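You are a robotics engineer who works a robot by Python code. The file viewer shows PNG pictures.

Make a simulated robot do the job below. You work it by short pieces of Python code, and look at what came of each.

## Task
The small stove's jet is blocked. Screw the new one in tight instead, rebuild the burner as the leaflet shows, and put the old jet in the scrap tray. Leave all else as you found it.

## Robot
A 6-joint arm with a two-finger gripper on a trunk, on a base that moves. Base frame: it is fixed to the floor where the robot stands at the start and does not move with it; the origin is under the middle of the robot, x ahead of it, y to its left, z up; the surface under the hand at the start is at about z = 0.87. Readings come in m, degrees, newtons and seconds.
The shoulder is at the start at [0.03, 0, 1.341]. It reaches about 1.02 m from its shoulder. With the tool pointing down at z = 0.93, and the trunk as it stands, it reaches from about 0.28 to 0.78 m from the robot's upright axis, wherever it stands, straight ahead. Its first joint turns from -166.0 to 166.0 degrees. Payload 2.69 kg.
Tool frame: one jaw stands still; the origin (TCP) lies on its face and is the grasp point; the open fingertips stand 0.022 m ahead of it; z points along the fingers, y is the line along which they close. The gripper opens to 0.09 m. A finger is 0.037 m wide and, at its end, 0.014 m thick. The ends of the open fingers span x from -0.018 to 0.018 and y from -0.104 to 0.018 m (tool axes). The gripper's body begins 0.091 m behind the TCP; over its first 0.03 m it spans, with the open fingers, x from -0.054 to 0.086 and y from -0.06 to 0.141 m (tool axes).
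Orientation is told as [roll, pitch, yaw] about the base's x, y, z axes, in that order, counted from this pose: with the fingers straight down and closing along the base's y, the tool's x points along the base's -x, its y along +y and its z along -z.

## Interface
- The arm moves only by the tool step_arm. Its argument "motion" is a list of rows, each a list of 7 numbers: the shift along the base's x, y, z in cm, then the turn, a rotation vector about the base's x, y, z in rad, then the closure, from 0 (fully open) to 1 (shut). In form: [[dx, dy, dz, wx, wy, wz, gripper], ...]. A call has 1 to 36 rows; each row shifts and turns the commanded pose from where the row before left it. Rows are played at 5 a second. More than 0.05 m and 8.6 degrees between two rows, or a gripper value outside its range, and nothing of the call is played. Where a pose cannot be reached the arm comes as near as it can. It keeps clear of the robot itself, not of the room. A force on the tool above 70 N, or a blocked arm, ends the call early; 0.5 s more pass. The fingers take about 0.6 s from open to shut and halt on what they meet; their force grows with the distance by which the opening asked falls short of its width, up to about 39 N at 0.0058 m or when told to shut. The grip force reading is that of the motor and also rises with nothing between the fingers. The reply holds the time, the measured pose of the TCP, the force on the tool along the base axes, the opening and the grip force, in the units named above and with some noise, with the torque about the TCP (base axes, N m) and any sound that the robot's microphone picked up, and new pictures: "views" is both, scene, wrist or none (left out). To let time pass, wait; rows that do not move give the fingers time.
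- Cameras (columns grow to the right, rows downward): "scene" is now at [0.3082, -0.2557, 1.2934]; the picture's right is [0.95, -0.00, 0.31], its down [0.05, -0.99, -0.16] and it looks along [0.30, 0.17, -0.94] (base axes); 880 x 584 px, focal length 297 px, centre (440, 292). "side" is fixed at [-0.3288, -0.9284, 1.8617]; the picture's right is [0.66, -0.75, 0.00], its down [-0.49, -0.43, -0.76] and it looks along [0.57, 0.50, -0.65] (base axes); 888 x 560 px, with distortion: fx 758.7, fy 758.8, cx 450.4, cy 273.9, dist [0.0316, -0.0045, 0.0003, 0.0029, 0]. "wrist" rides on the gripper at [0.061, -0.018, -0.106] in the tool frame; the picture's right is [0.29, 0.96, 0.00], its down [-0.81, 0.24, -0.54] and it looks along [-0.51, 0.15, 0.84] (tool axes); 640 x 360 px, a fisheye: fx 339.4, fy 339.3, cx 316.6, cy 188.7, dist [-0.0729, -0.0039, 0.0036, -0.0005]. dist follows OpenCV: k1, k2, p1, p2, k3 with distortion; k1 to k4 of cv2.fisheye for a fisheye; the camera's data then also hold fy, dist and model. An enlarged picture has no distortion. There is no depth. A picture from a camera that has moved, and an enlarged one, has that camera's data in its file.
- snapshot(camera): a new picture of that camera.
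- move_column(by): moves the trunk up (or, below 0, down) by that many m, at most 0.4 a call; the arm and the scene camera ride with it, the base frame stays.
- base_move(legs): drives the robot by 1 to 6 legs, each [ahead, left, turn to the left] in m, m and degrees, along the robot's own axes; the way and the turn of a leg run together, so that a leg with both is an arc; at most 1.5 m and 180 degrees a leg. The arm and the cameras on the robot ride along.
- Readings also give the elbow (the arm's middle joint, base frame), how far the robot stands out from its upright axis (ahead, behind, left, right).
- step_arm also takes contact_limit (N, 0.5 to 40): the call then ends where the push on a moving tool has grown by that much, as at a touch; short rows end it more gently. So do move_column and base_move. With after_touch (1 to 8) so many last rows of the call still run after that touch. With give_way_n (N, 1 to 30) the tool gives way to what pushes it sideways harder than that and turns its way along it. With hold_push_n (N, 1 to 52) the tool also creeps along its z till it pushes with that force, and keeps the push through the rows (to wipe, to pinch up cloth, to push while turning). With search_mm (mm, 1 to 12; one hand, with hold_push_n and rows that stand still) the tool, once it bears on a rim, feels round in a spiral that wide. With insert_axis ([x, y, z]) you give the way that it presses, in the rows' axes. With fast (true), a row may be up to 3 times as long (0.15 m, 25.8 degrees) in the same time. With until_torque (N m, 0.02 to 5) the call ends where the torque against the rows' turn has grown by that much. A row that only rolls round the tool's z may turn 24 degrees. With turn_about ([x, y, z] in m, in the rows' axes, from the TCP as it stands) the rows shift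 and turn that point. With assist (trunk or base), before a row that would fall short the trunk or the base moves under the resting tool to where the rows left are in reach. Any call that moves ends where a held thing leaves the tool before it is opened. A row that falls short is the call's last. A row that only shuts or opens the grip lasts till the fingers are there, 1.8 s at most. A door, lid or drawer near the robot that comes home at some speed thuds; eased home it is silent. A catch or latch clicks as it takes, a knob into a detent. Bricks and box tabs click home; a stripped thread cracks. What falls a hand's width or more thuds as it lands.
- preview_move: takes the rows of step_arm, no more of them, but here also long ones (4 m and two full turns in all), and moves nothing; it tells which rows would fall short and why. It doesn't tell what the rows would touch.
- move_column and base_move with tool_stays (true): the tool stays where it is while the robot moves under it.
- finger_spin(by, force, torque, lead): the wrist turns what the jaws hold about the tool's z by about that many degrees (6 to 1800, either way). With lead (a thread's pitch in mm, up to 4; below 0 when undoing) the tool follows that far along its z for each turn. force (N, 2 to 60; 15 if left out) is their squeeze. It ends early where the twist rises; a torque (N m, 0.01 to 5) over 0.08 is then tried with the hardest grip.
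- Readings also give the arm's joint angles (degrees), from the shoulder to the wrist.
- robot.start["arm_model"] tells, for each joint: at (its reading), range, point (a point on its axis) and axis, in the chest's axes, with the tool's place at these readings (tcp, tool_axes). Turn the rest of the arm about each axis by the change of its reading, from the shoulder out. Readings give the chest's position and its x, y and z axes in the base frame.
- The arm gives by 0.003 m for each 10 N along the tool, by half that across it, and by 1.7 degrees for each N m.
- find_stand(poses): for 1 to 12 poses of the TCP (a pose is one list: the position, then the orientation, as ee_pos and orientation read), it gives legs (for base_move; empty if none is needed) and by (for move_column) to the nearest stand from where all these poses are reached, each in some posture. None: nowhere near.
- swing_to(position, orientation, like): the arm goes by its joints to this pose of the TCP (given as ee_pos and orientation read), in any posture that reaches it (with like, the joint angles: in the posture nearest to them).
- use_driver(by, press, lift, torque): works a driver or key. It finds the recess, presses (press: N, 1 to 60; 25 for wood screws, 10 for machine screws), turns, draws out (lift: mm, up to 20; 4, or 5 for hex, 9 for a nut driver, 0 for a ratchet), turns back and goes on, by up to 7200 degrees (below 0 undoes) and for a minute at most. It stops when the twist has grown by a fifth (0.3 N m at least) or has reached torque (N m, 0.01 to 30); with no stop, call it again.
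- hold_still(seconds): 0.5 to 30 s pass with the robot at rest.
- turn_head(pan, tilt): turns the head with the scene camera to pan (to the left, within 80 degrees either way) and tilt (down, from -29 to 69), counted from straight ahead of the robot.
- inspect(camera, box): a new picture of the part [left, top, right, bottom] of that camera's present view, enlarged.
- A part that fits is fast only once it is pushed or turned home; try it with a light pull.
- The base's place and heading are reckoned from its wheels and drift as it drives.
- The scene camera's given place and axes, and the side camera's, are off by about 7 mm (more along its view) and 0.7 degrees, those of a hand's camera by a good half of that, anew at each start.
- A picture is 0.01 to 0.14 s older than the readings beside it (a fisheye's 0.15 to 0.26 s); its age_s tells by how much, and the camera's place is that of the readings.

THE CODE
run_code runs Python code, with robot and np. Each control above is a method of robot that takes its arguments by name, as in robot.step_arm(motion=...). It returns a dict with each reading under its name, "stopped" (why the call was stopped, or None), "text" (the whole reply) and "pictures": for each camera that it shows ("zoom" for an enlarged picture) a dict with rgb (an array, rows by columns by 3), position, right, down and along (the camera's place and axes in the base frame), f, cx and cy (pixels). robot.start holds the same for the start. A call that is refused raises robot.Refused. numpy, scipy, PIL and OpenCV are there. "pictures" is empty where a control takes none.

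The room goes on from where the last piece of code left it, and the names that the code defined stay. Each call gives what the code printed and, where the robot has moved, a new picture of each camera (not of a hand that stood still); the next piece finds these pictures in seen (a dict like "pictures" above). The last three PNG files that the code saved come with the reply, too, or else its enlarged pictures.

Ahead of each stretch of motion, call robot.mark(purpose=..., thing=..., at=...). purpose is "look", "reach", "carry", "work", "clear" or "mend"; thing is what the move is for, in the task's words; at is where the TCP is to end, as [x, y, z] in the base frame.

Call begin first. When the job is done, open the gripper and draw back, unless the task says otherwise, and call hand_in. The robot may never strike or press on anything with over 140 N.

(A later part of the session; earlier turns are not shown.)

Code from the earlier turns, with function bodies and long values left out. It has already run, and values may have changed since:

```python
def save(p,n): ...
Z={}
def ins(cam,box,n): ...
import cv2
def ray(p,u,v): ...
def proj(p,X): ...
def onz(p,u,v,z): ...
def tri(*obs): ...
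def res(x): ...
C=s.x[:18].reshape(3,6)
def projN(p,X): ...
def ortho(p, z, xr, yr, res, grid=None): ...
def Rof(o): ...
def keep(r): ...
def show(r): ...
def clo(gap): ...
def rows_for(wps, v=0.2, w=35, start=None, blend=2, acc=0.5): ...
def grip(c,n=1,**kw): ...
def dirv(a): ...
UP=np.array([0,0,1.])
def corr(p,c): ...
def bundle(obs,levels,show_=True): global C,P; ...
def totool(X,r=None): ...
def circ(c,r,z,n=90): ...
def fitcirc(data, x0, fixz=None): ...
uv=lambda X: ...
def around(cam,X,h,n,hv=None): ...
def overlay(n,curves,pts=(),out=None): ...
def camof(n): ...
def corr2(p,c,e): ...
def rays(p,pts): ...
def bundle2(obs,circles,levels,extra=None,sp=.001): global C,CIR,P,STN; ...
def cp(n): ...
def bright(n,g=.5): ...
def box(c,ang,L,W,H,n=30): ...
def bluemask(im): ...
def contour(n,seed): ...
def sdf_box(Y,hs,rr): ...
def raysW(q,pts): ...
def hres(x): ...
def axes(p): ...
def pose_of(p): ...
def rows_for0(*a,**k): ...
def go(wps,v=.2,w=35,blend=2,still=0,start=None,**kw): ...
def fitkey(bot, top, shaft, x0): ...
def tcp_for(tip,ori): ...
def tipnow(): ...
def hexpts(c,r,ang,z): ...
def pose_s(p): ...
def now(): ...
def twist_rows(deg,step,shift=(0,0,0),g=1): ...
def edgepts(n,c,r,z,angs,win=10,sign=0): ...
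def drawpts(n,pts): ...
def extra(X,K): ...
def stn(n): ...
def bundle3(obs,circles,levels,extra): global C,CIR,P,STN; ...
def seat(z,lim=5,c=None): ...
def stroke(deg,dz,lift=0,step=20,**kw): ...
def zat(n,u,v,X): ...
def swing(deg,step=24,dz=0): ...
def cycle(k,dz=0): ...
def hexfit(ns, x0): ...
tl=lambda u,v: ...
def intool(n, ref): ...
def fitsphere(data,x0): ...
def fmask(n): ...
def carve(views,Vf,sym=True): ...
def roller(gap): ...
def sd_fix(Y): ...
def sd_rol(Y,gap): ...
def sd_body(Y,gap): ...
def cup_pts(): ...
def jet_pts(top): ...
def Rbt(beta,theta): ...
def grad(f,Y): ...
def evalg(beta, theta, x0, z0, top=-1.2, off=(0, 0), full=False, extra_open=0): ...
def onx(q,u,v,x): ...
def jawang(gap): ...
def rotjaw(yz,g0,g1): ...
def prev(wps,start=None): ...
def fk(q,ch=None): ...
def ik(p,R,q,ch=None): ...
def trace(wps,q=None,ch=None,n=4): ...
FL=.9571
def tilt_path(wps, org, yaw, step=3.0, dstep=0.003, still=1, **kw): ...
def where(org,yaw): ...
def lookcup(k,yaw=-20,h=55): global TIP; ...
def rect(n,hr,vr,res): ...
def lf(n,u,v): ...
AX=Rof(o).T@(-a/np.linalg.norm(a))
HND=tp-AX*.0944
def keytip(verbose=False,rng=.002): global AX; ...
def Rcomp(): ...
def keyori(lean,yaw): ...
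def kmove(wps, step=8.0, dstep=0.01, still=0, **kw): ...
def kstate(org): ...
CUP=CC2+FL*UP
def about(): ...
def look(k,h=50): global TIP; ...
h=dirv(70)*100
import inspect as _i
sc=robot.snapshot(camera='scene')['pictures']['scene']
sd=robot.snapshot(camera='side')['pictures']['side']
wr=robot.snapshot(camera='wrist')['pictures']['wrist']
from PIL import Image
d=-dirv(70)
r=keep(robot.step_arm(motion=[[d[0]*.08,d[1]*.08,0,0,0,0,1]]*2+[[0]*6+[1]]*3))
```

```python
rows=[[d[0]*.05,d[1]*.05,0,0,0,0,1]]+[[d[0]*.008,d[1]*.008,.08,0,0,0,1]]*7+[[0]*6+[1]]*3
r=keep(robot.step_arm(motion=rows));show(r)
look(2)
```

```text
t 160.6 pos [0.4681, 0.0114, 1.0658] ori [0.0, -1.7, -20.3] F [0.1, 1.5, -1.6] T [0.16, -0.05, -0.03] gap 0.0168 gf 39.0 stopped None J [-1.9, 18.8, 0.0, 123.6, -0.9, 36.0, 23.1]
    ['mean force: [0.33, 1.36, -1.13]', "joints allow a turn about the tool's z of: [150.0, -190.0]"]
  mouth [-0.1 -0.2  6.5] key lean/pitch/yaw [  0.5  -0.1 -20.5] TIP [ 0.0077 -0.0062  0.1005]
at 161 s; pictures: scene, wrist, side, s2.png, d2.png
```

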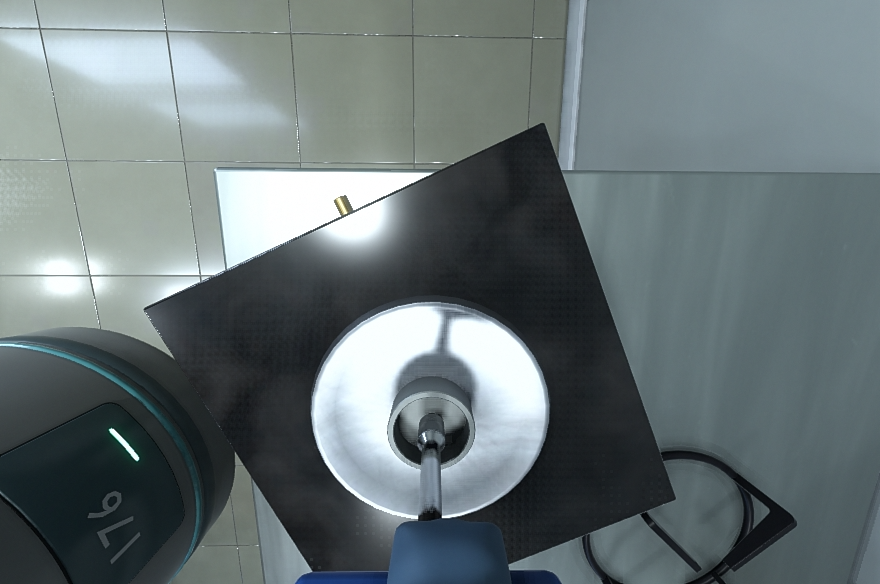

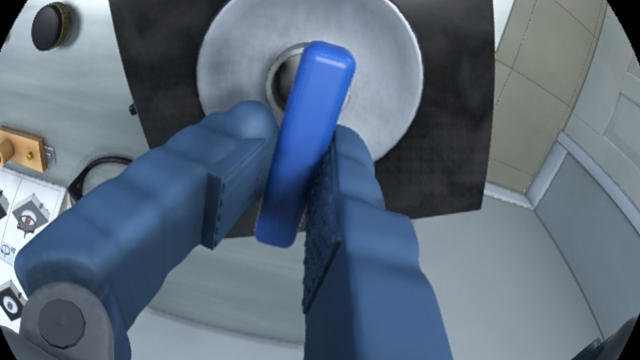

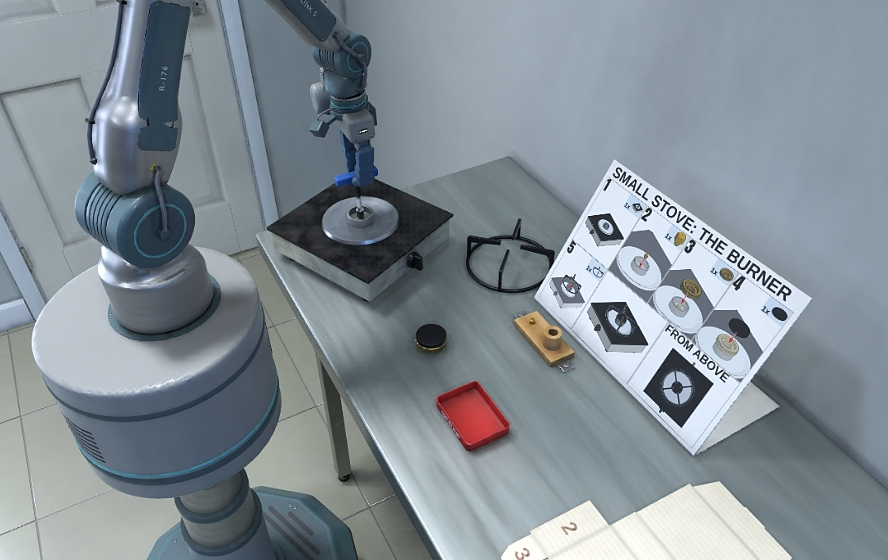

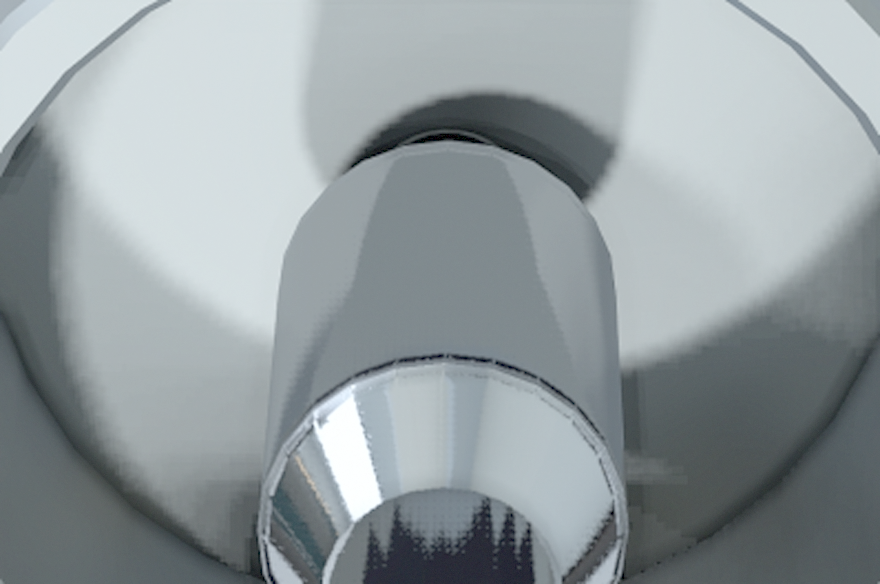

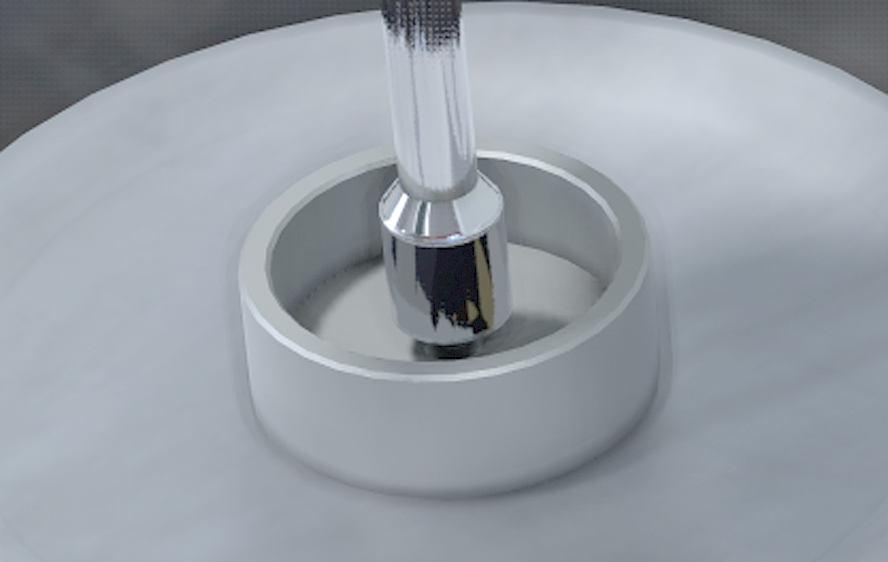

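```python
around('side',CUP+.004*UP,4,'d3');bright('d3',.4)
around('scene',CUP+.001*UP,9,'s3');bright('s3',.4)
r=keep(robot.hold_still(seconds=.5));show(r)
```

```text
t 161.1 pos [0.4681, 0.0114, 1.0658] ori [-0.1, -1.7, -20.3] F [0.8, 1.8, 0.2] T [0.17, -0.05, -0.02] gap 0.0168 gf 38.3 stopped None J [-1.9, 18.8, 0.0, 123.6, -1.0, 36.0, 23.1]
    ['mean force: [0.65, 1.68, -0.96]']
at 161 s; pictures: scene, wrist, side, d3.png, s3.png
```

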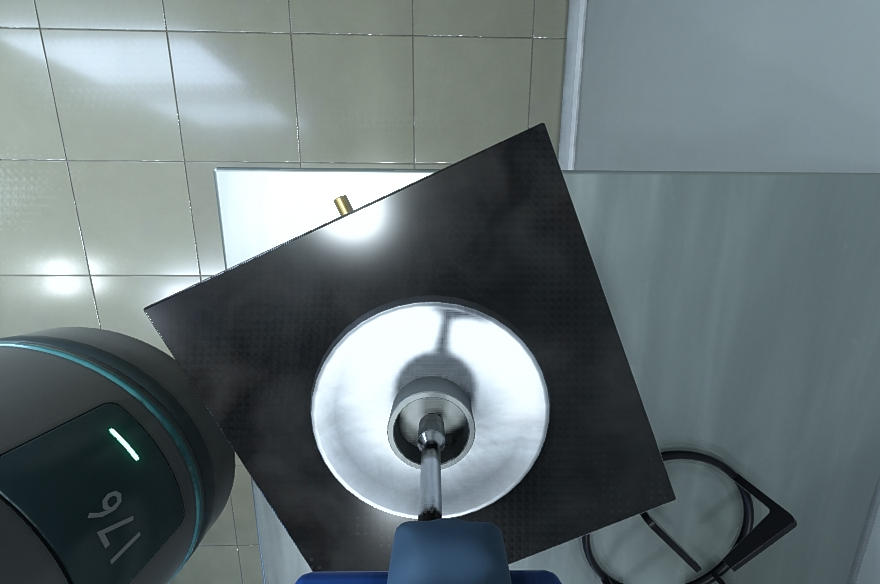

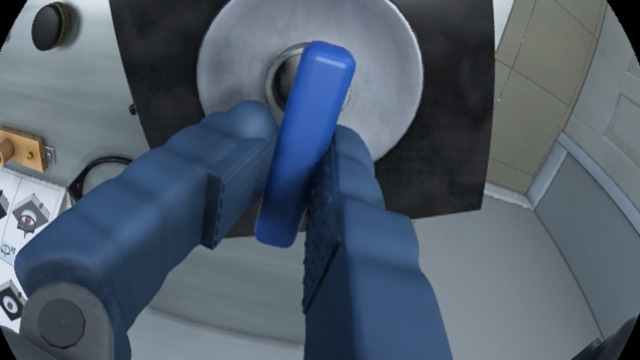

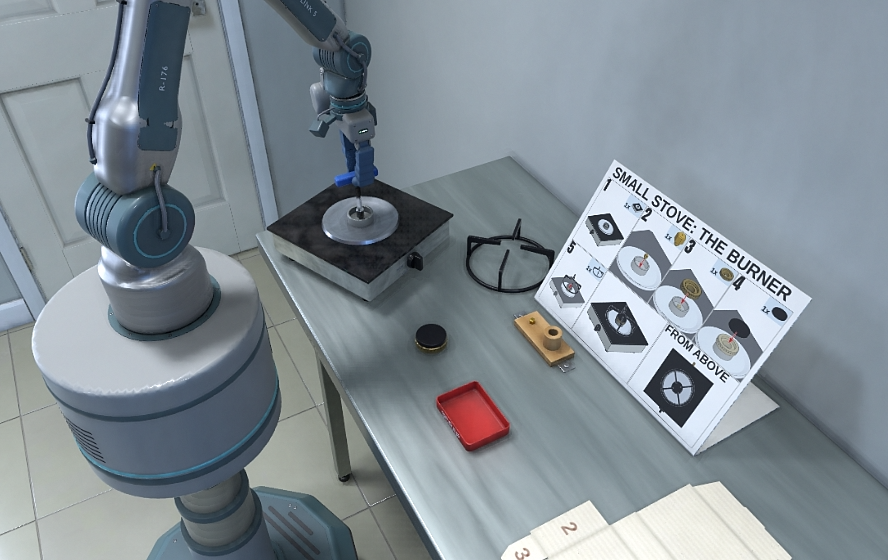

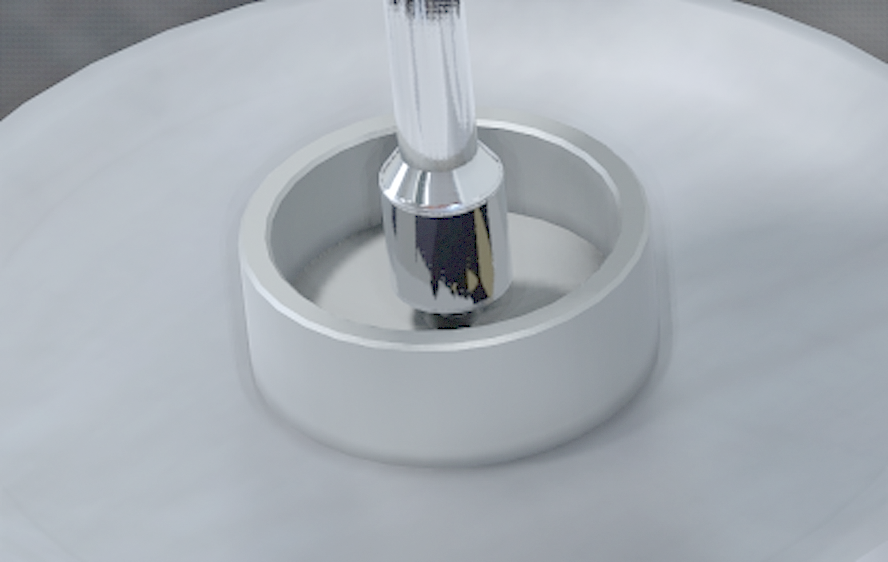

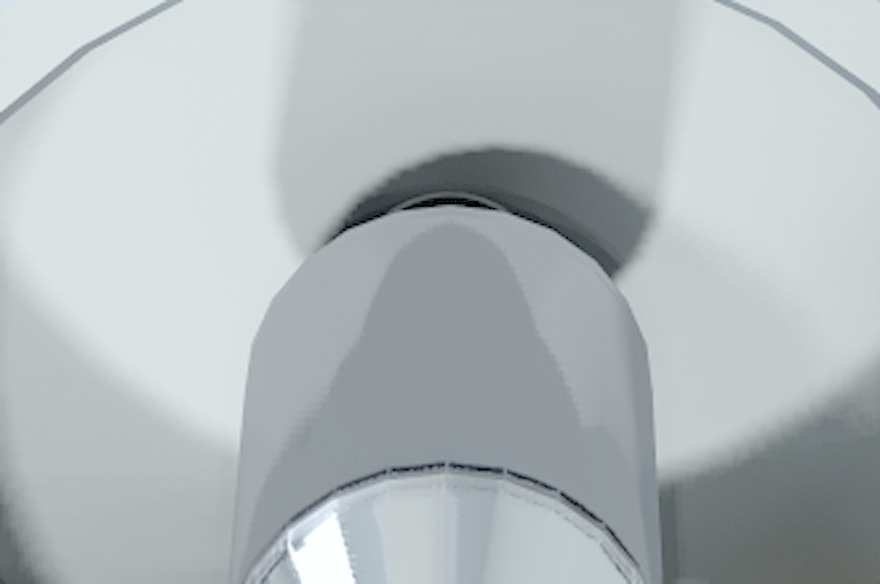

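```python
acc=[]
for k in range(6):
    q=around('side',CUP+.004*UP,4,'d3');acc.append(q['rgb'].astype(np.float32))
im=np.mean(acc,0);cr=im[280:345,385:515]
cr=(np.clip(cr/255,0,1)**.45*255)
cr=np.clip((cr-cr.min())/(cr.max()-cr.min())*255*1.3,0,255).astype(np.uint8)
big=cv2.resize(cr,None,fx=8,fy=8,interpolation=cv2.INTER_CUBIC)
Image.fromarray(big).save('e.png')
print(q['f'],q['position'],q['along'])
tp=tipnow();print(tp-CUP)
qq=corr(q,C[camof('d')])
for z in [0,1,2,3,4,5,6.5]:
    print(z,proj(qq,CUP+z/1000*UP))
```

```text
11881.5 [-0.3288 -0.9284  1.8617] [ 0.5679  0.4998 -0.6539]
[-0.0002 -0.0003  0.0065]
0 [452.6429 311.0531]
1 [452.0311 304.7387]
2 [451.4189 298.4189]
3 [450.8061 292.0935]
4 [450.1927 285.7627]
5 [449.5789 279.4263]
6.5 [448.6571 269.9114]
at 161 s; pictures: d3.png, e.png
```

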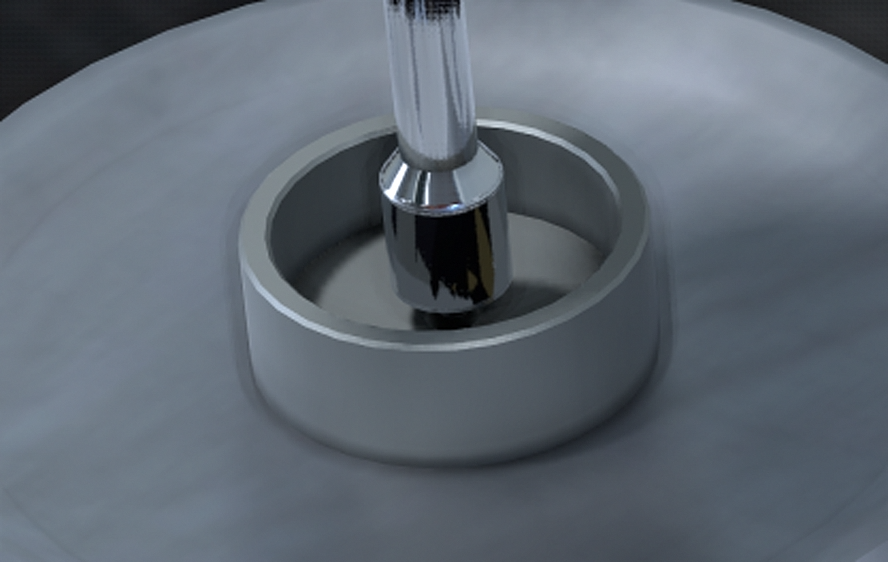

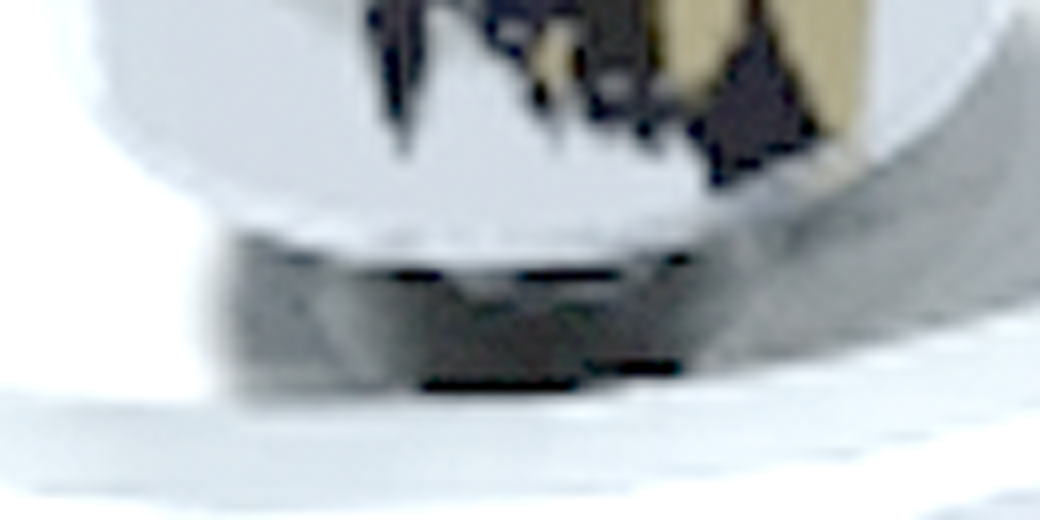

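```python
def avgzoom(cam,X,h,box,n=5,g=.45,fx=6,name='e.png'):
    acc=[]
    for k in range(n):
        q=around(cam,X,h,'tmp');acc.append(q['rgb'].astype(np.float32))
    im=np.mean(acc,0);u,v=proj(corr(q,C[camof({'scene':'s','side':'d','wrist':'w'}[cam])]),X);u,v=int(u),int(v)
    cr=im[max(0,v-box[1]):v+box[1],max(0,u-box[0]):u+box[0]];cr=(np.clip(cr/255,0,1)**g*255)
    cr=np.clip((cr-cr.min())/(cr.max()-cr.min())*255*1.15,0,255).astype(np.uint8)
    Image.fromarray(cv2.resize(cr,None,fx=fx,fy=fx,interpolation=cv2.INTER_CUBIC)).save(name);return q
rows=[[d[0]*.015,d[1]*.015,.07,0,0,0,1]]*3+[[0]*6+[1]]*4
r=keep(robot.step_arm(motion=rows));show(r)
TIP=keytip();kstate(CUP)
avgzoom('side',CUP+.003*UP,4,(80,50),name='e.png');avgzoom('scene',CUP+.001*UP,9,(250,150),fx=2,name='f.png');
```

```text
t 162.6 pos [0.4677, 0.0114, 1.0672] ori [0.0, -1.7, -20.3] F [0.9, 1.4, -0.9] T [0.14, -0.08, -0.03] gap 0.0168 gf 38.8 stopped None J [-1.9, 18.5, 0.0, 123.5, -0.9, 36.3, 23.0]
    ['mean force: [0.58, 1.7, -1.1]', "joints allow a turn about the tool's z of: [150.0, -190.0]"]
  mouth [-0.2 -0.2  8.8] key lean/pitch/yaw [  0.5  -0.1 -20.5] TIP [ 0.0076 -0.0061  0.1005]
at 163 s; pictures: scene, wrist, side, e.png, tmp.png, f.png
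```

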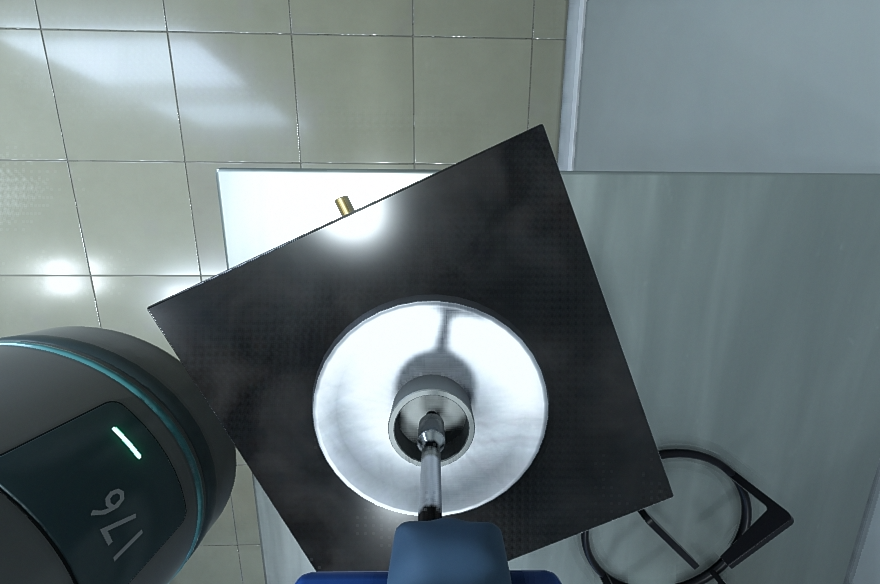

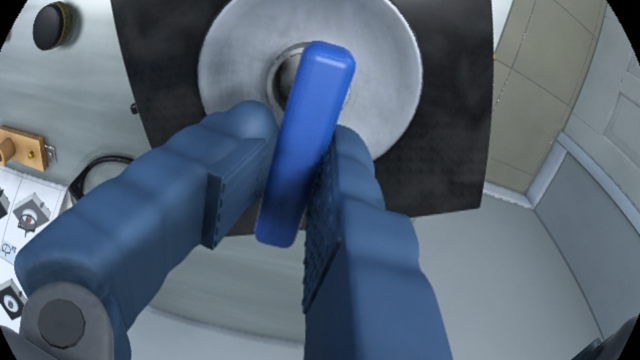

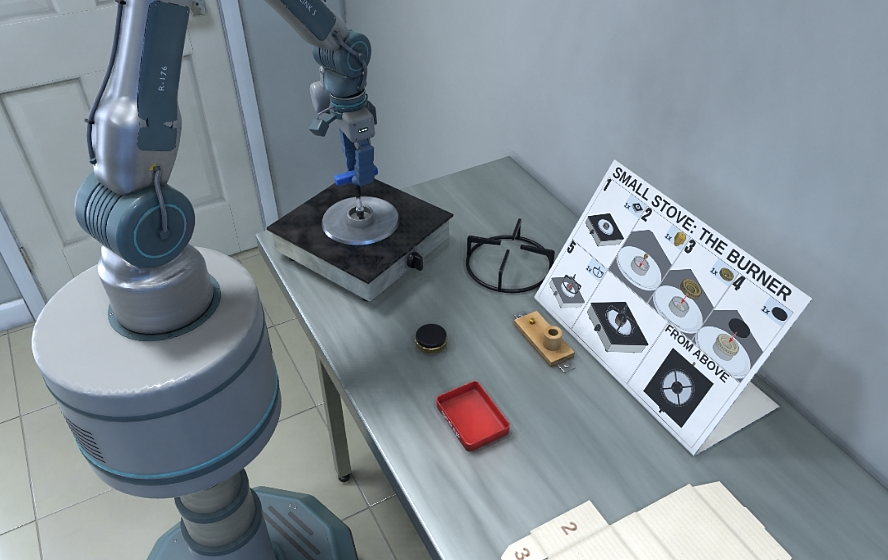

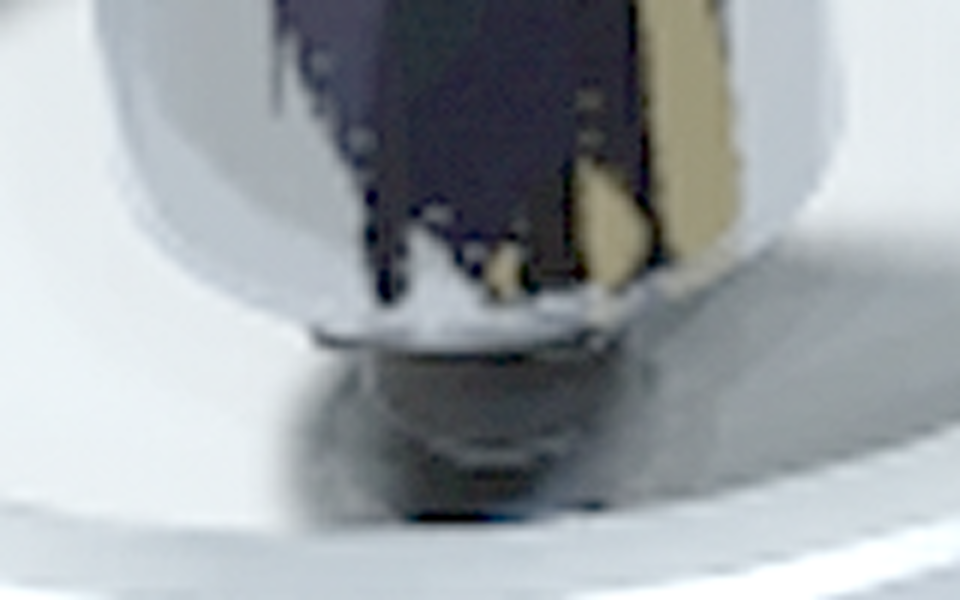

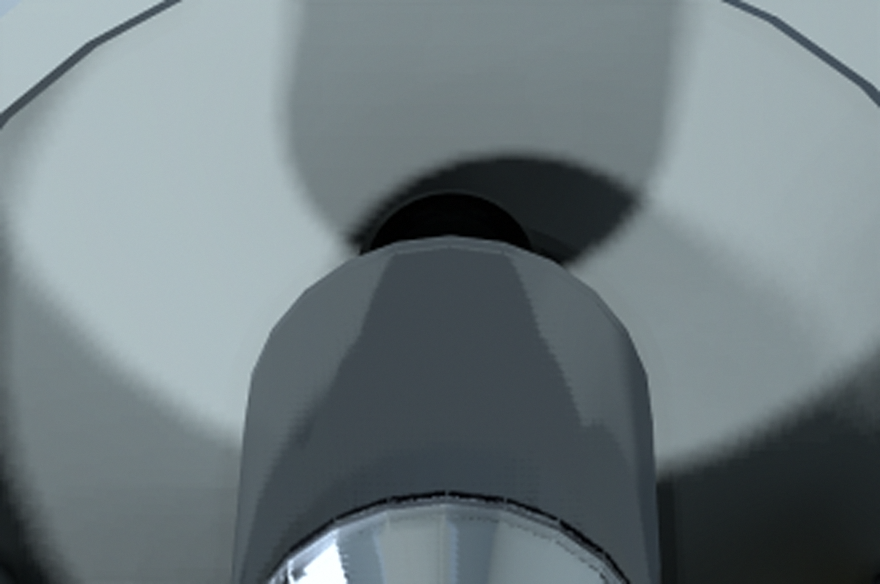

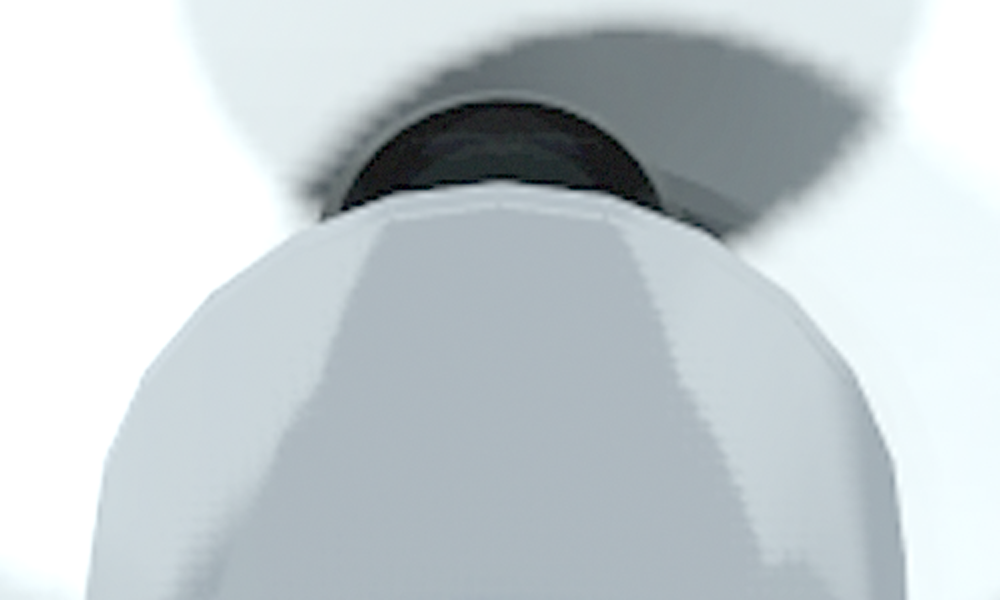

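```python
p,o=now();piv=(Rof(o)@(TIP+[.0003,-.0008,0])).tolist()
rows=[[0,0,.012,0,0,np.radians(8),1]]*7+[[0]*6+[1]]*4
r=keep(robot.step_arm(motion=rows,turn_about=piv,until_torque=.25));show(r)
TIP=keytip();kstate(CUP)
avgzoom('side',CUP+.003*UP,4,(80,50),name='e.png');avgzoom('scene',CUP+.001*UP,9,(250,150),fx=2,name='f.png');
```

```text
t 164.9 pos [0.4597, 0.015, 1.0679] ori [0.3, -1.8, 35.2] F [-1.3, 1.6, -0.1] T [0.17, 0.13, 0.0] gap 0.0168 gf 39.1 stopped None J [-1.4, 17.8, 0.0, 124.6, 2.1, 36.1, -35.7]
    ['mean force: [-0.53, 1.28, -0.87]', "joints allow a turn about the tool's z of: [200.0, -130.0]"]
  mouth [ 0.1 -0.2  9.5] key lean/pitch/yaw [ 0.7 -0.6 35.3] TIP [ 0.0071 -0.0062  0.1005]
at 165 s; pictures: scene, wrist, side, e.png, tmp.png, f.png
```

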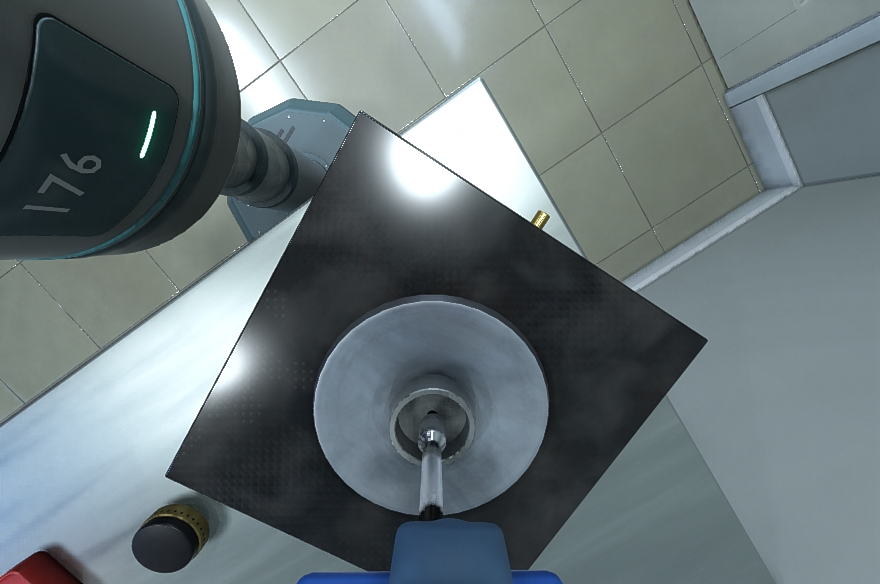

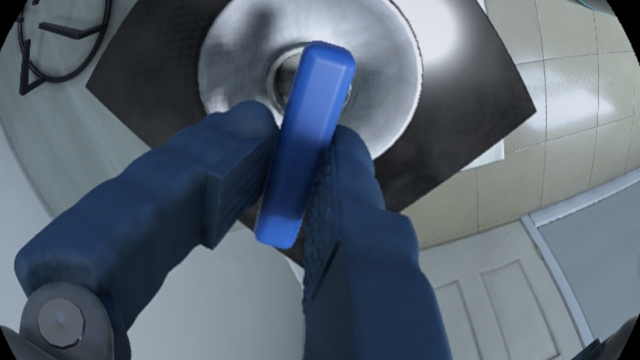

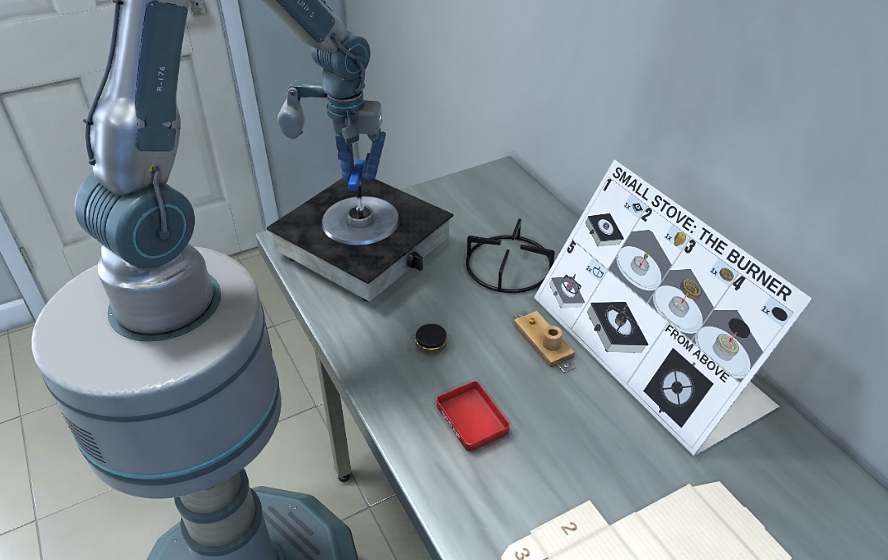

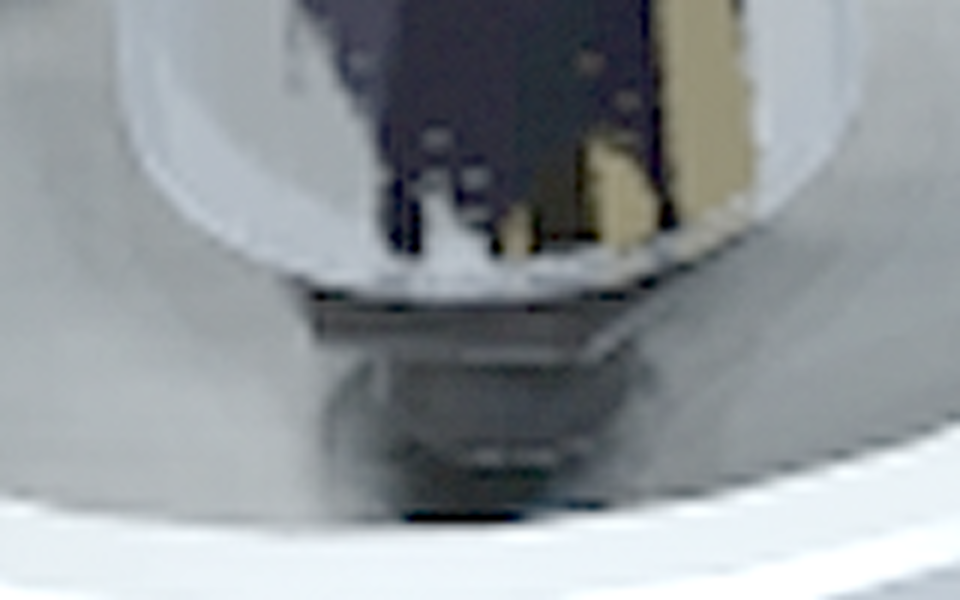

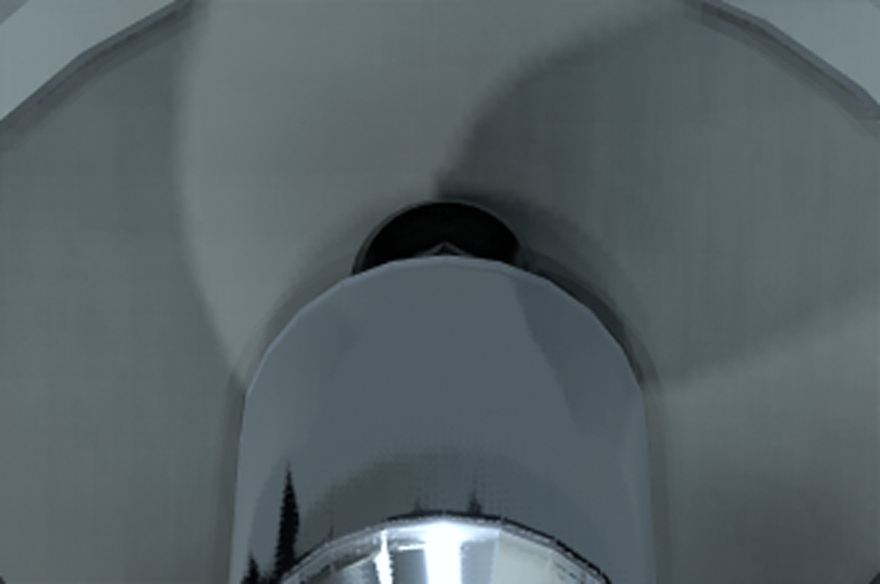

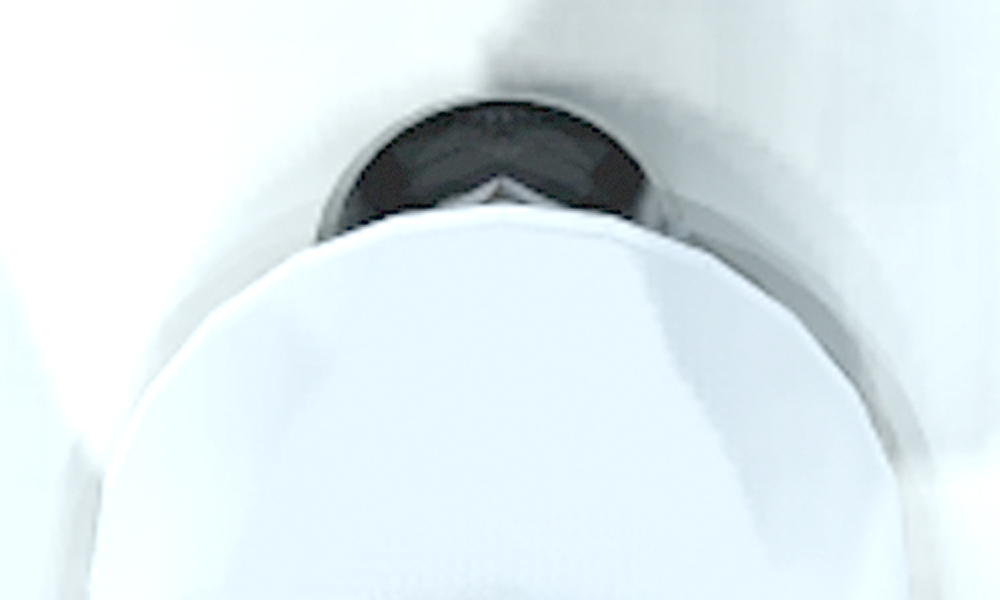

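```python
def stack(cam,X,h,name,n=6):
    acc=[]
    for k in range(n):
        q=around(cam,X,h,name);acc.append(q['rgb'].astype(np.float32))
    q=dict(q);q['rgb']=np.mean(acc,0).astype(np.uint8);q['f32']=np.mean(acc,0);Z[name]=q;return q
def bigover(name,X,box,curves,fx=6,g=.45,out='e.png',off=(0,0)):
    q=cp(name);u,v=proj(q,X);u,v=int(u),int(v);x0,y0=max(0,u-box[0]),max(0,v-box[1])
    cr=Z[name]['f32'][y0:v+box[1],x0:u+box[0]];cr=(np.clip(cr/255,0,1)**g*255)
    cr=np.clip((cr-cr.min())/(cr.max()-cr.min())*255*1.15,0,255).astype(np.uint8)
    im=cv2.resize(cr,None,fx=fx,fy=fx,interpolation=cv2.INTER_CUBIC)
    for c,col in curves:
        for a,b in projN(q,c):
            cv2.circle(im,(int((a+off[0]-x0+.5)*fx),int((b+off[1]-y0+.5)*fx)),1,col,-1)
    Image.fromarray(im).save(out)
def hexline(c,r,ang,z,n=12):
    H=hexpts(c,r,ang,z);return np.concatenate([np.linspace(H[k],H[(k+1)%6],n) for k in range(6)])
stack('side',CUP+.003*UP,4,'d4');stack('scene',CUP+.001*UP,9,'s4')
tp=tipnow()
G,Rr,B,Y=(0,255,0),(255,0,0),(0,128,255),(255,255,0)
bigover('d4',CUP+.003*UP,(240,150),[(circ(CUP,.0218,.9708,200),G),(circ(CUP,.0258,.9703,200),G),(circ(CUP,.0218,FL,200),B),(circ(tp,.0078,tp[2]),Y),(circ(CUP,.0035,FL),B),(hexline(CUP,.00575,35.3+90,FL+.0042),Rr)],fx=2,out='e.png')
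bigover('d4',CUP+.003*UP,(80,50),[(circ(CUP,.0218,.9708,400),G),(circ(tp,.0078,tp[2]),Y),(circ(CUP,.0035,FL),B),(hexline(CUP,.00575,35.3+90,FL+.0042),Rr),(hexline(CUP,.00575,35.3+90,FL+.0066),G)],fx=6,out='f.png')
bigover('s4',CUP+.001*UP,(250,150),[(circ(tp,.0078,tp[2]),Y),(circ(CUP,.0035,FL),B),(hexline(CUP,.00575,35.3+90,FL+.0042),Rr),(hexline(CUP,.00575,35.3+90,FL+.0066),G)],fx=2,out='g.png')
```

```text
at 165 s; pictures: e.png, f.png, g.png
```

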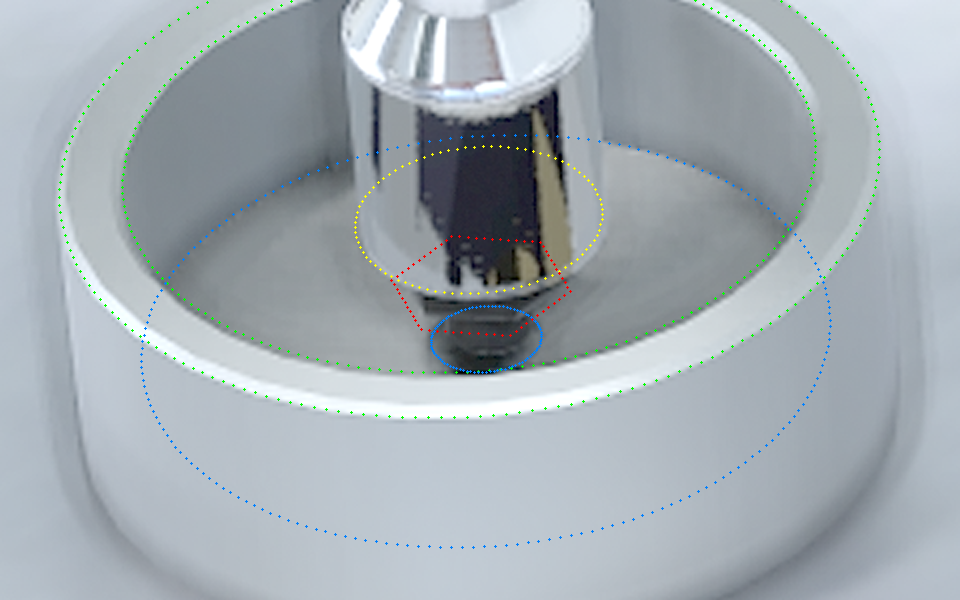

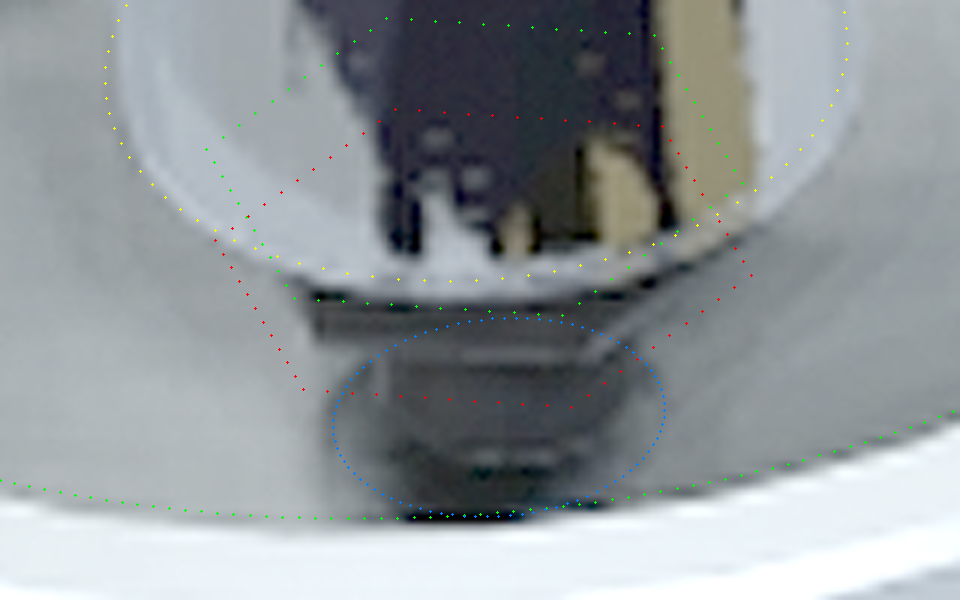

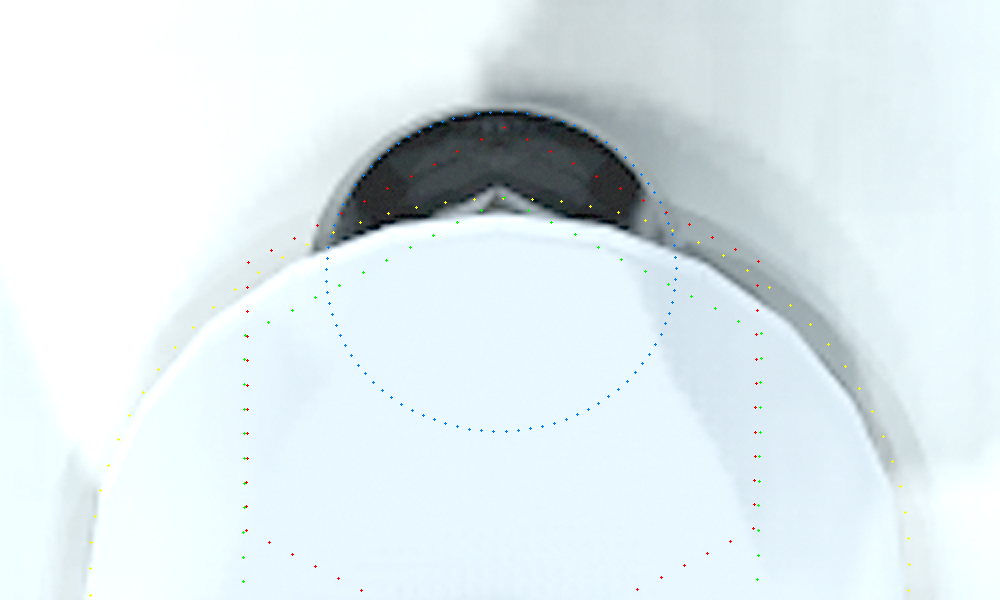

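```python
robot.mark(purpose="work",thing="old jet",at=[0.466,0.005,1.062])
r=keep(robot.step_arm(motion=[[0,0,-.045,0,0,0,1]]*2+[[0]*6+[1]]*4));show(r)
TIP=keytip();kstate(CUP)
stack('side',CUP+.003*UP,4,'d4');tp=tipnow()
bigover('d4',CUP+.003*UP,(80,50),[(circ(tp,.0078,tp[2]),Y),(circ(CUP,.0035,FL),B),(hexline(CUP,.00575,35.3+90,FL+.0042),Rr),(hexline(CUP,.00575,35.3+90,FL+.0066),G)],fx=6,out='f.png')
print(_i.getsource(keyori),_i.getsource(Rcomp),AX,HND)
```

```text
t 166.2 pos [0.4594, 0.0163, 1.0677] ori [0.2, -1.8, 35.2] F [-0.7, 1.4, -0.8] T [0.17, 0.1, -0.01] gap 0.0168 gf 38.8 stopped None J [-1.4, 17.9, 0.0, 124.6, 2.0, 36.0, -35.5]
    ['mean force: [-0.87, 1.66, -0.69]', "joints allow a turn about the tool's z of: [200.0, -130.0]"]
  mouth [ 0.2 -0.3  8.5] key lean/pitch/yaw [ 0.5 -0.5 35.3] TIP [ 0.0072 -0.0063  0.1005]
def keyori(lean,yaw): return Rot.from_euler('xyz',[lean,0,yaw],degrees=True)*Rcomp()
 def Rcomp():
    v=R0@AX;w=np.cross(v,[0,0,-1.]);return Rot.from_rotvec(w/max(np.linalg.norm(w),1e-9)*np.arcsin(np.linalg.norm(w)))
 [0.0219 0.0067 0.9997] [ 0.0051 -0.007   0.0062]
at 166 s; pictures: scene, wrist, side, d4.png, f.png
```

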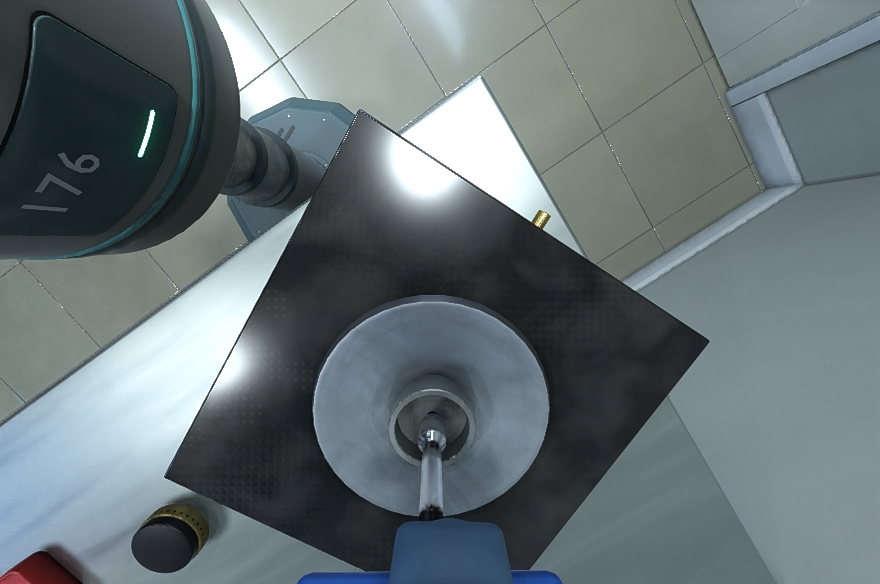

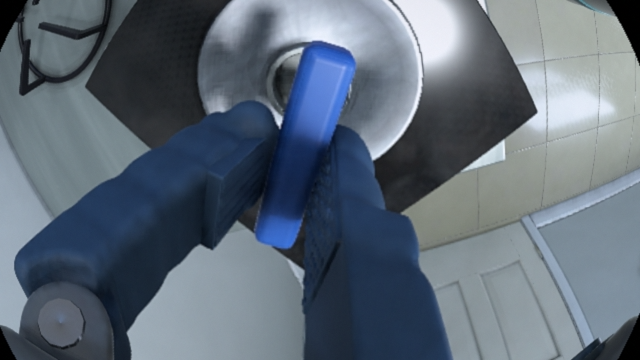

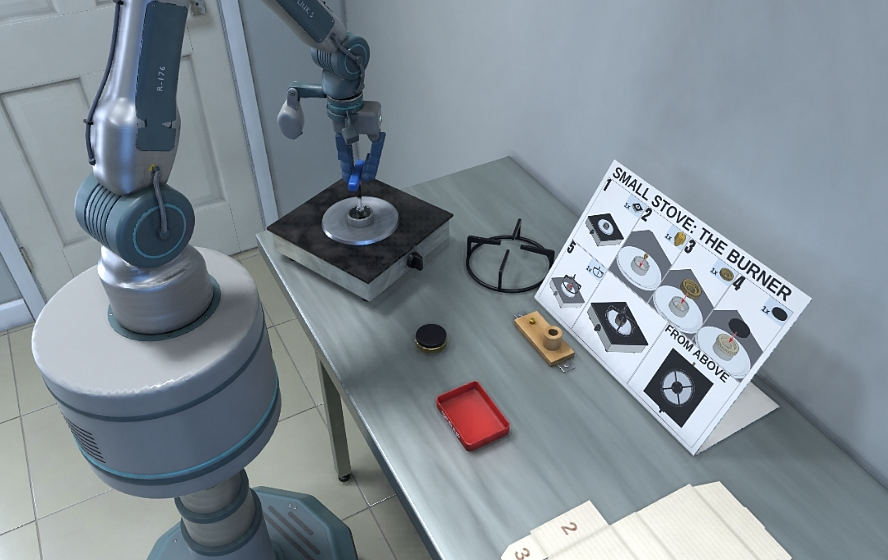

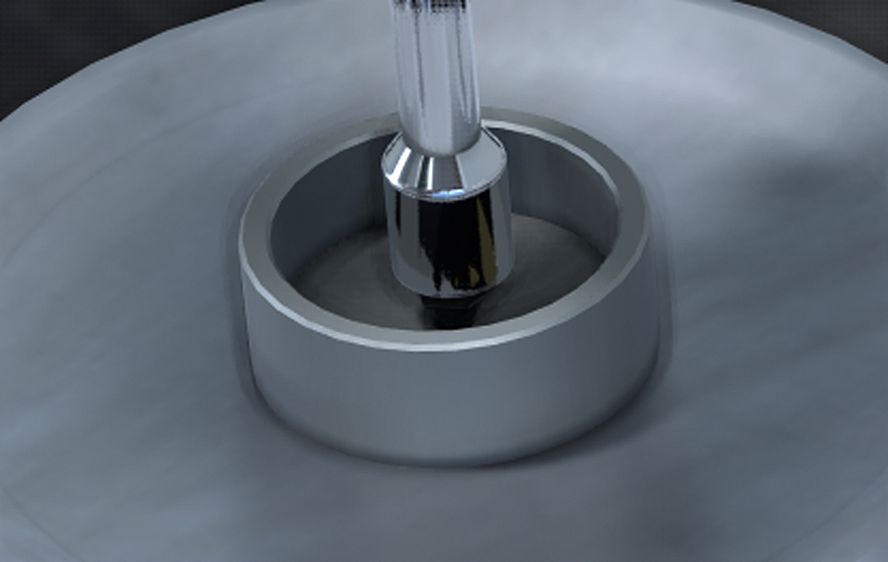

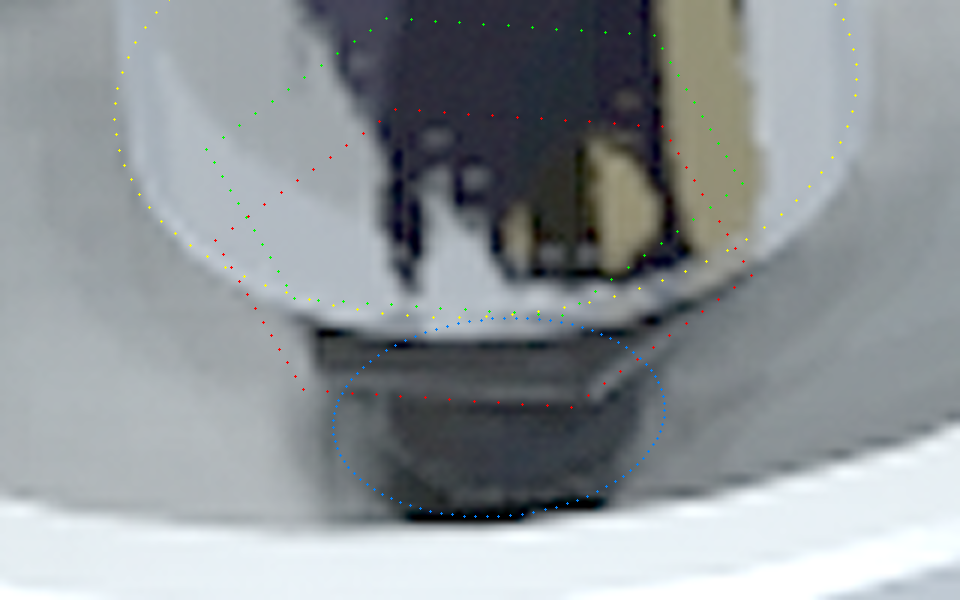

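```python
p,o=now();piv=(Rof(o)@(TIP+[.0003,-.0008,-.0057])).tolist();h=dirv(125.3);ax=dirv(35.3)
rows=[[*(h[:2]*.105),-.15,0,0,0,1]]*2+[[0,0,-.15,0,0,0,1]]*2
rows+=[[*(h[:2]*.04),0,*(ax*np.radians(2.25)),1]]*4+[[0]*6+[1]]*4
r=keep(robot.step_arm(motion=rows,turn_about=piv));show(r)
TIP=keytip(rng=.004);kstate(CUP)
stack('side',CUP+.003*UP,4,'d4');tp=tipnow()
```

```text
t 168.7 pos [0.4682, 0.0039, 1.0615] ori [8.7, -1.7, 35.1] F [-0.1, -0.3, 0.7] T [0.0, 0.01, -0.01] gap 0.0168 gf 39.3 stopped None J [3.8, 21.9, 0.0, 120.0, 11.9, 42.8, -48.1]
    ['mean force: [0.13, 0.26, 0.6]', "joints allow a turn about the tool's z of: [220.0, -120.0]"]
  mouth [-0.9  1.   2.2] key lean/pitch/yaw [ 9.3 -0.6 35.2] TIP [ 0.0072 -0.0061  0.1005]
at 169 s; pictures: scene, wrist, side, d4.png
```

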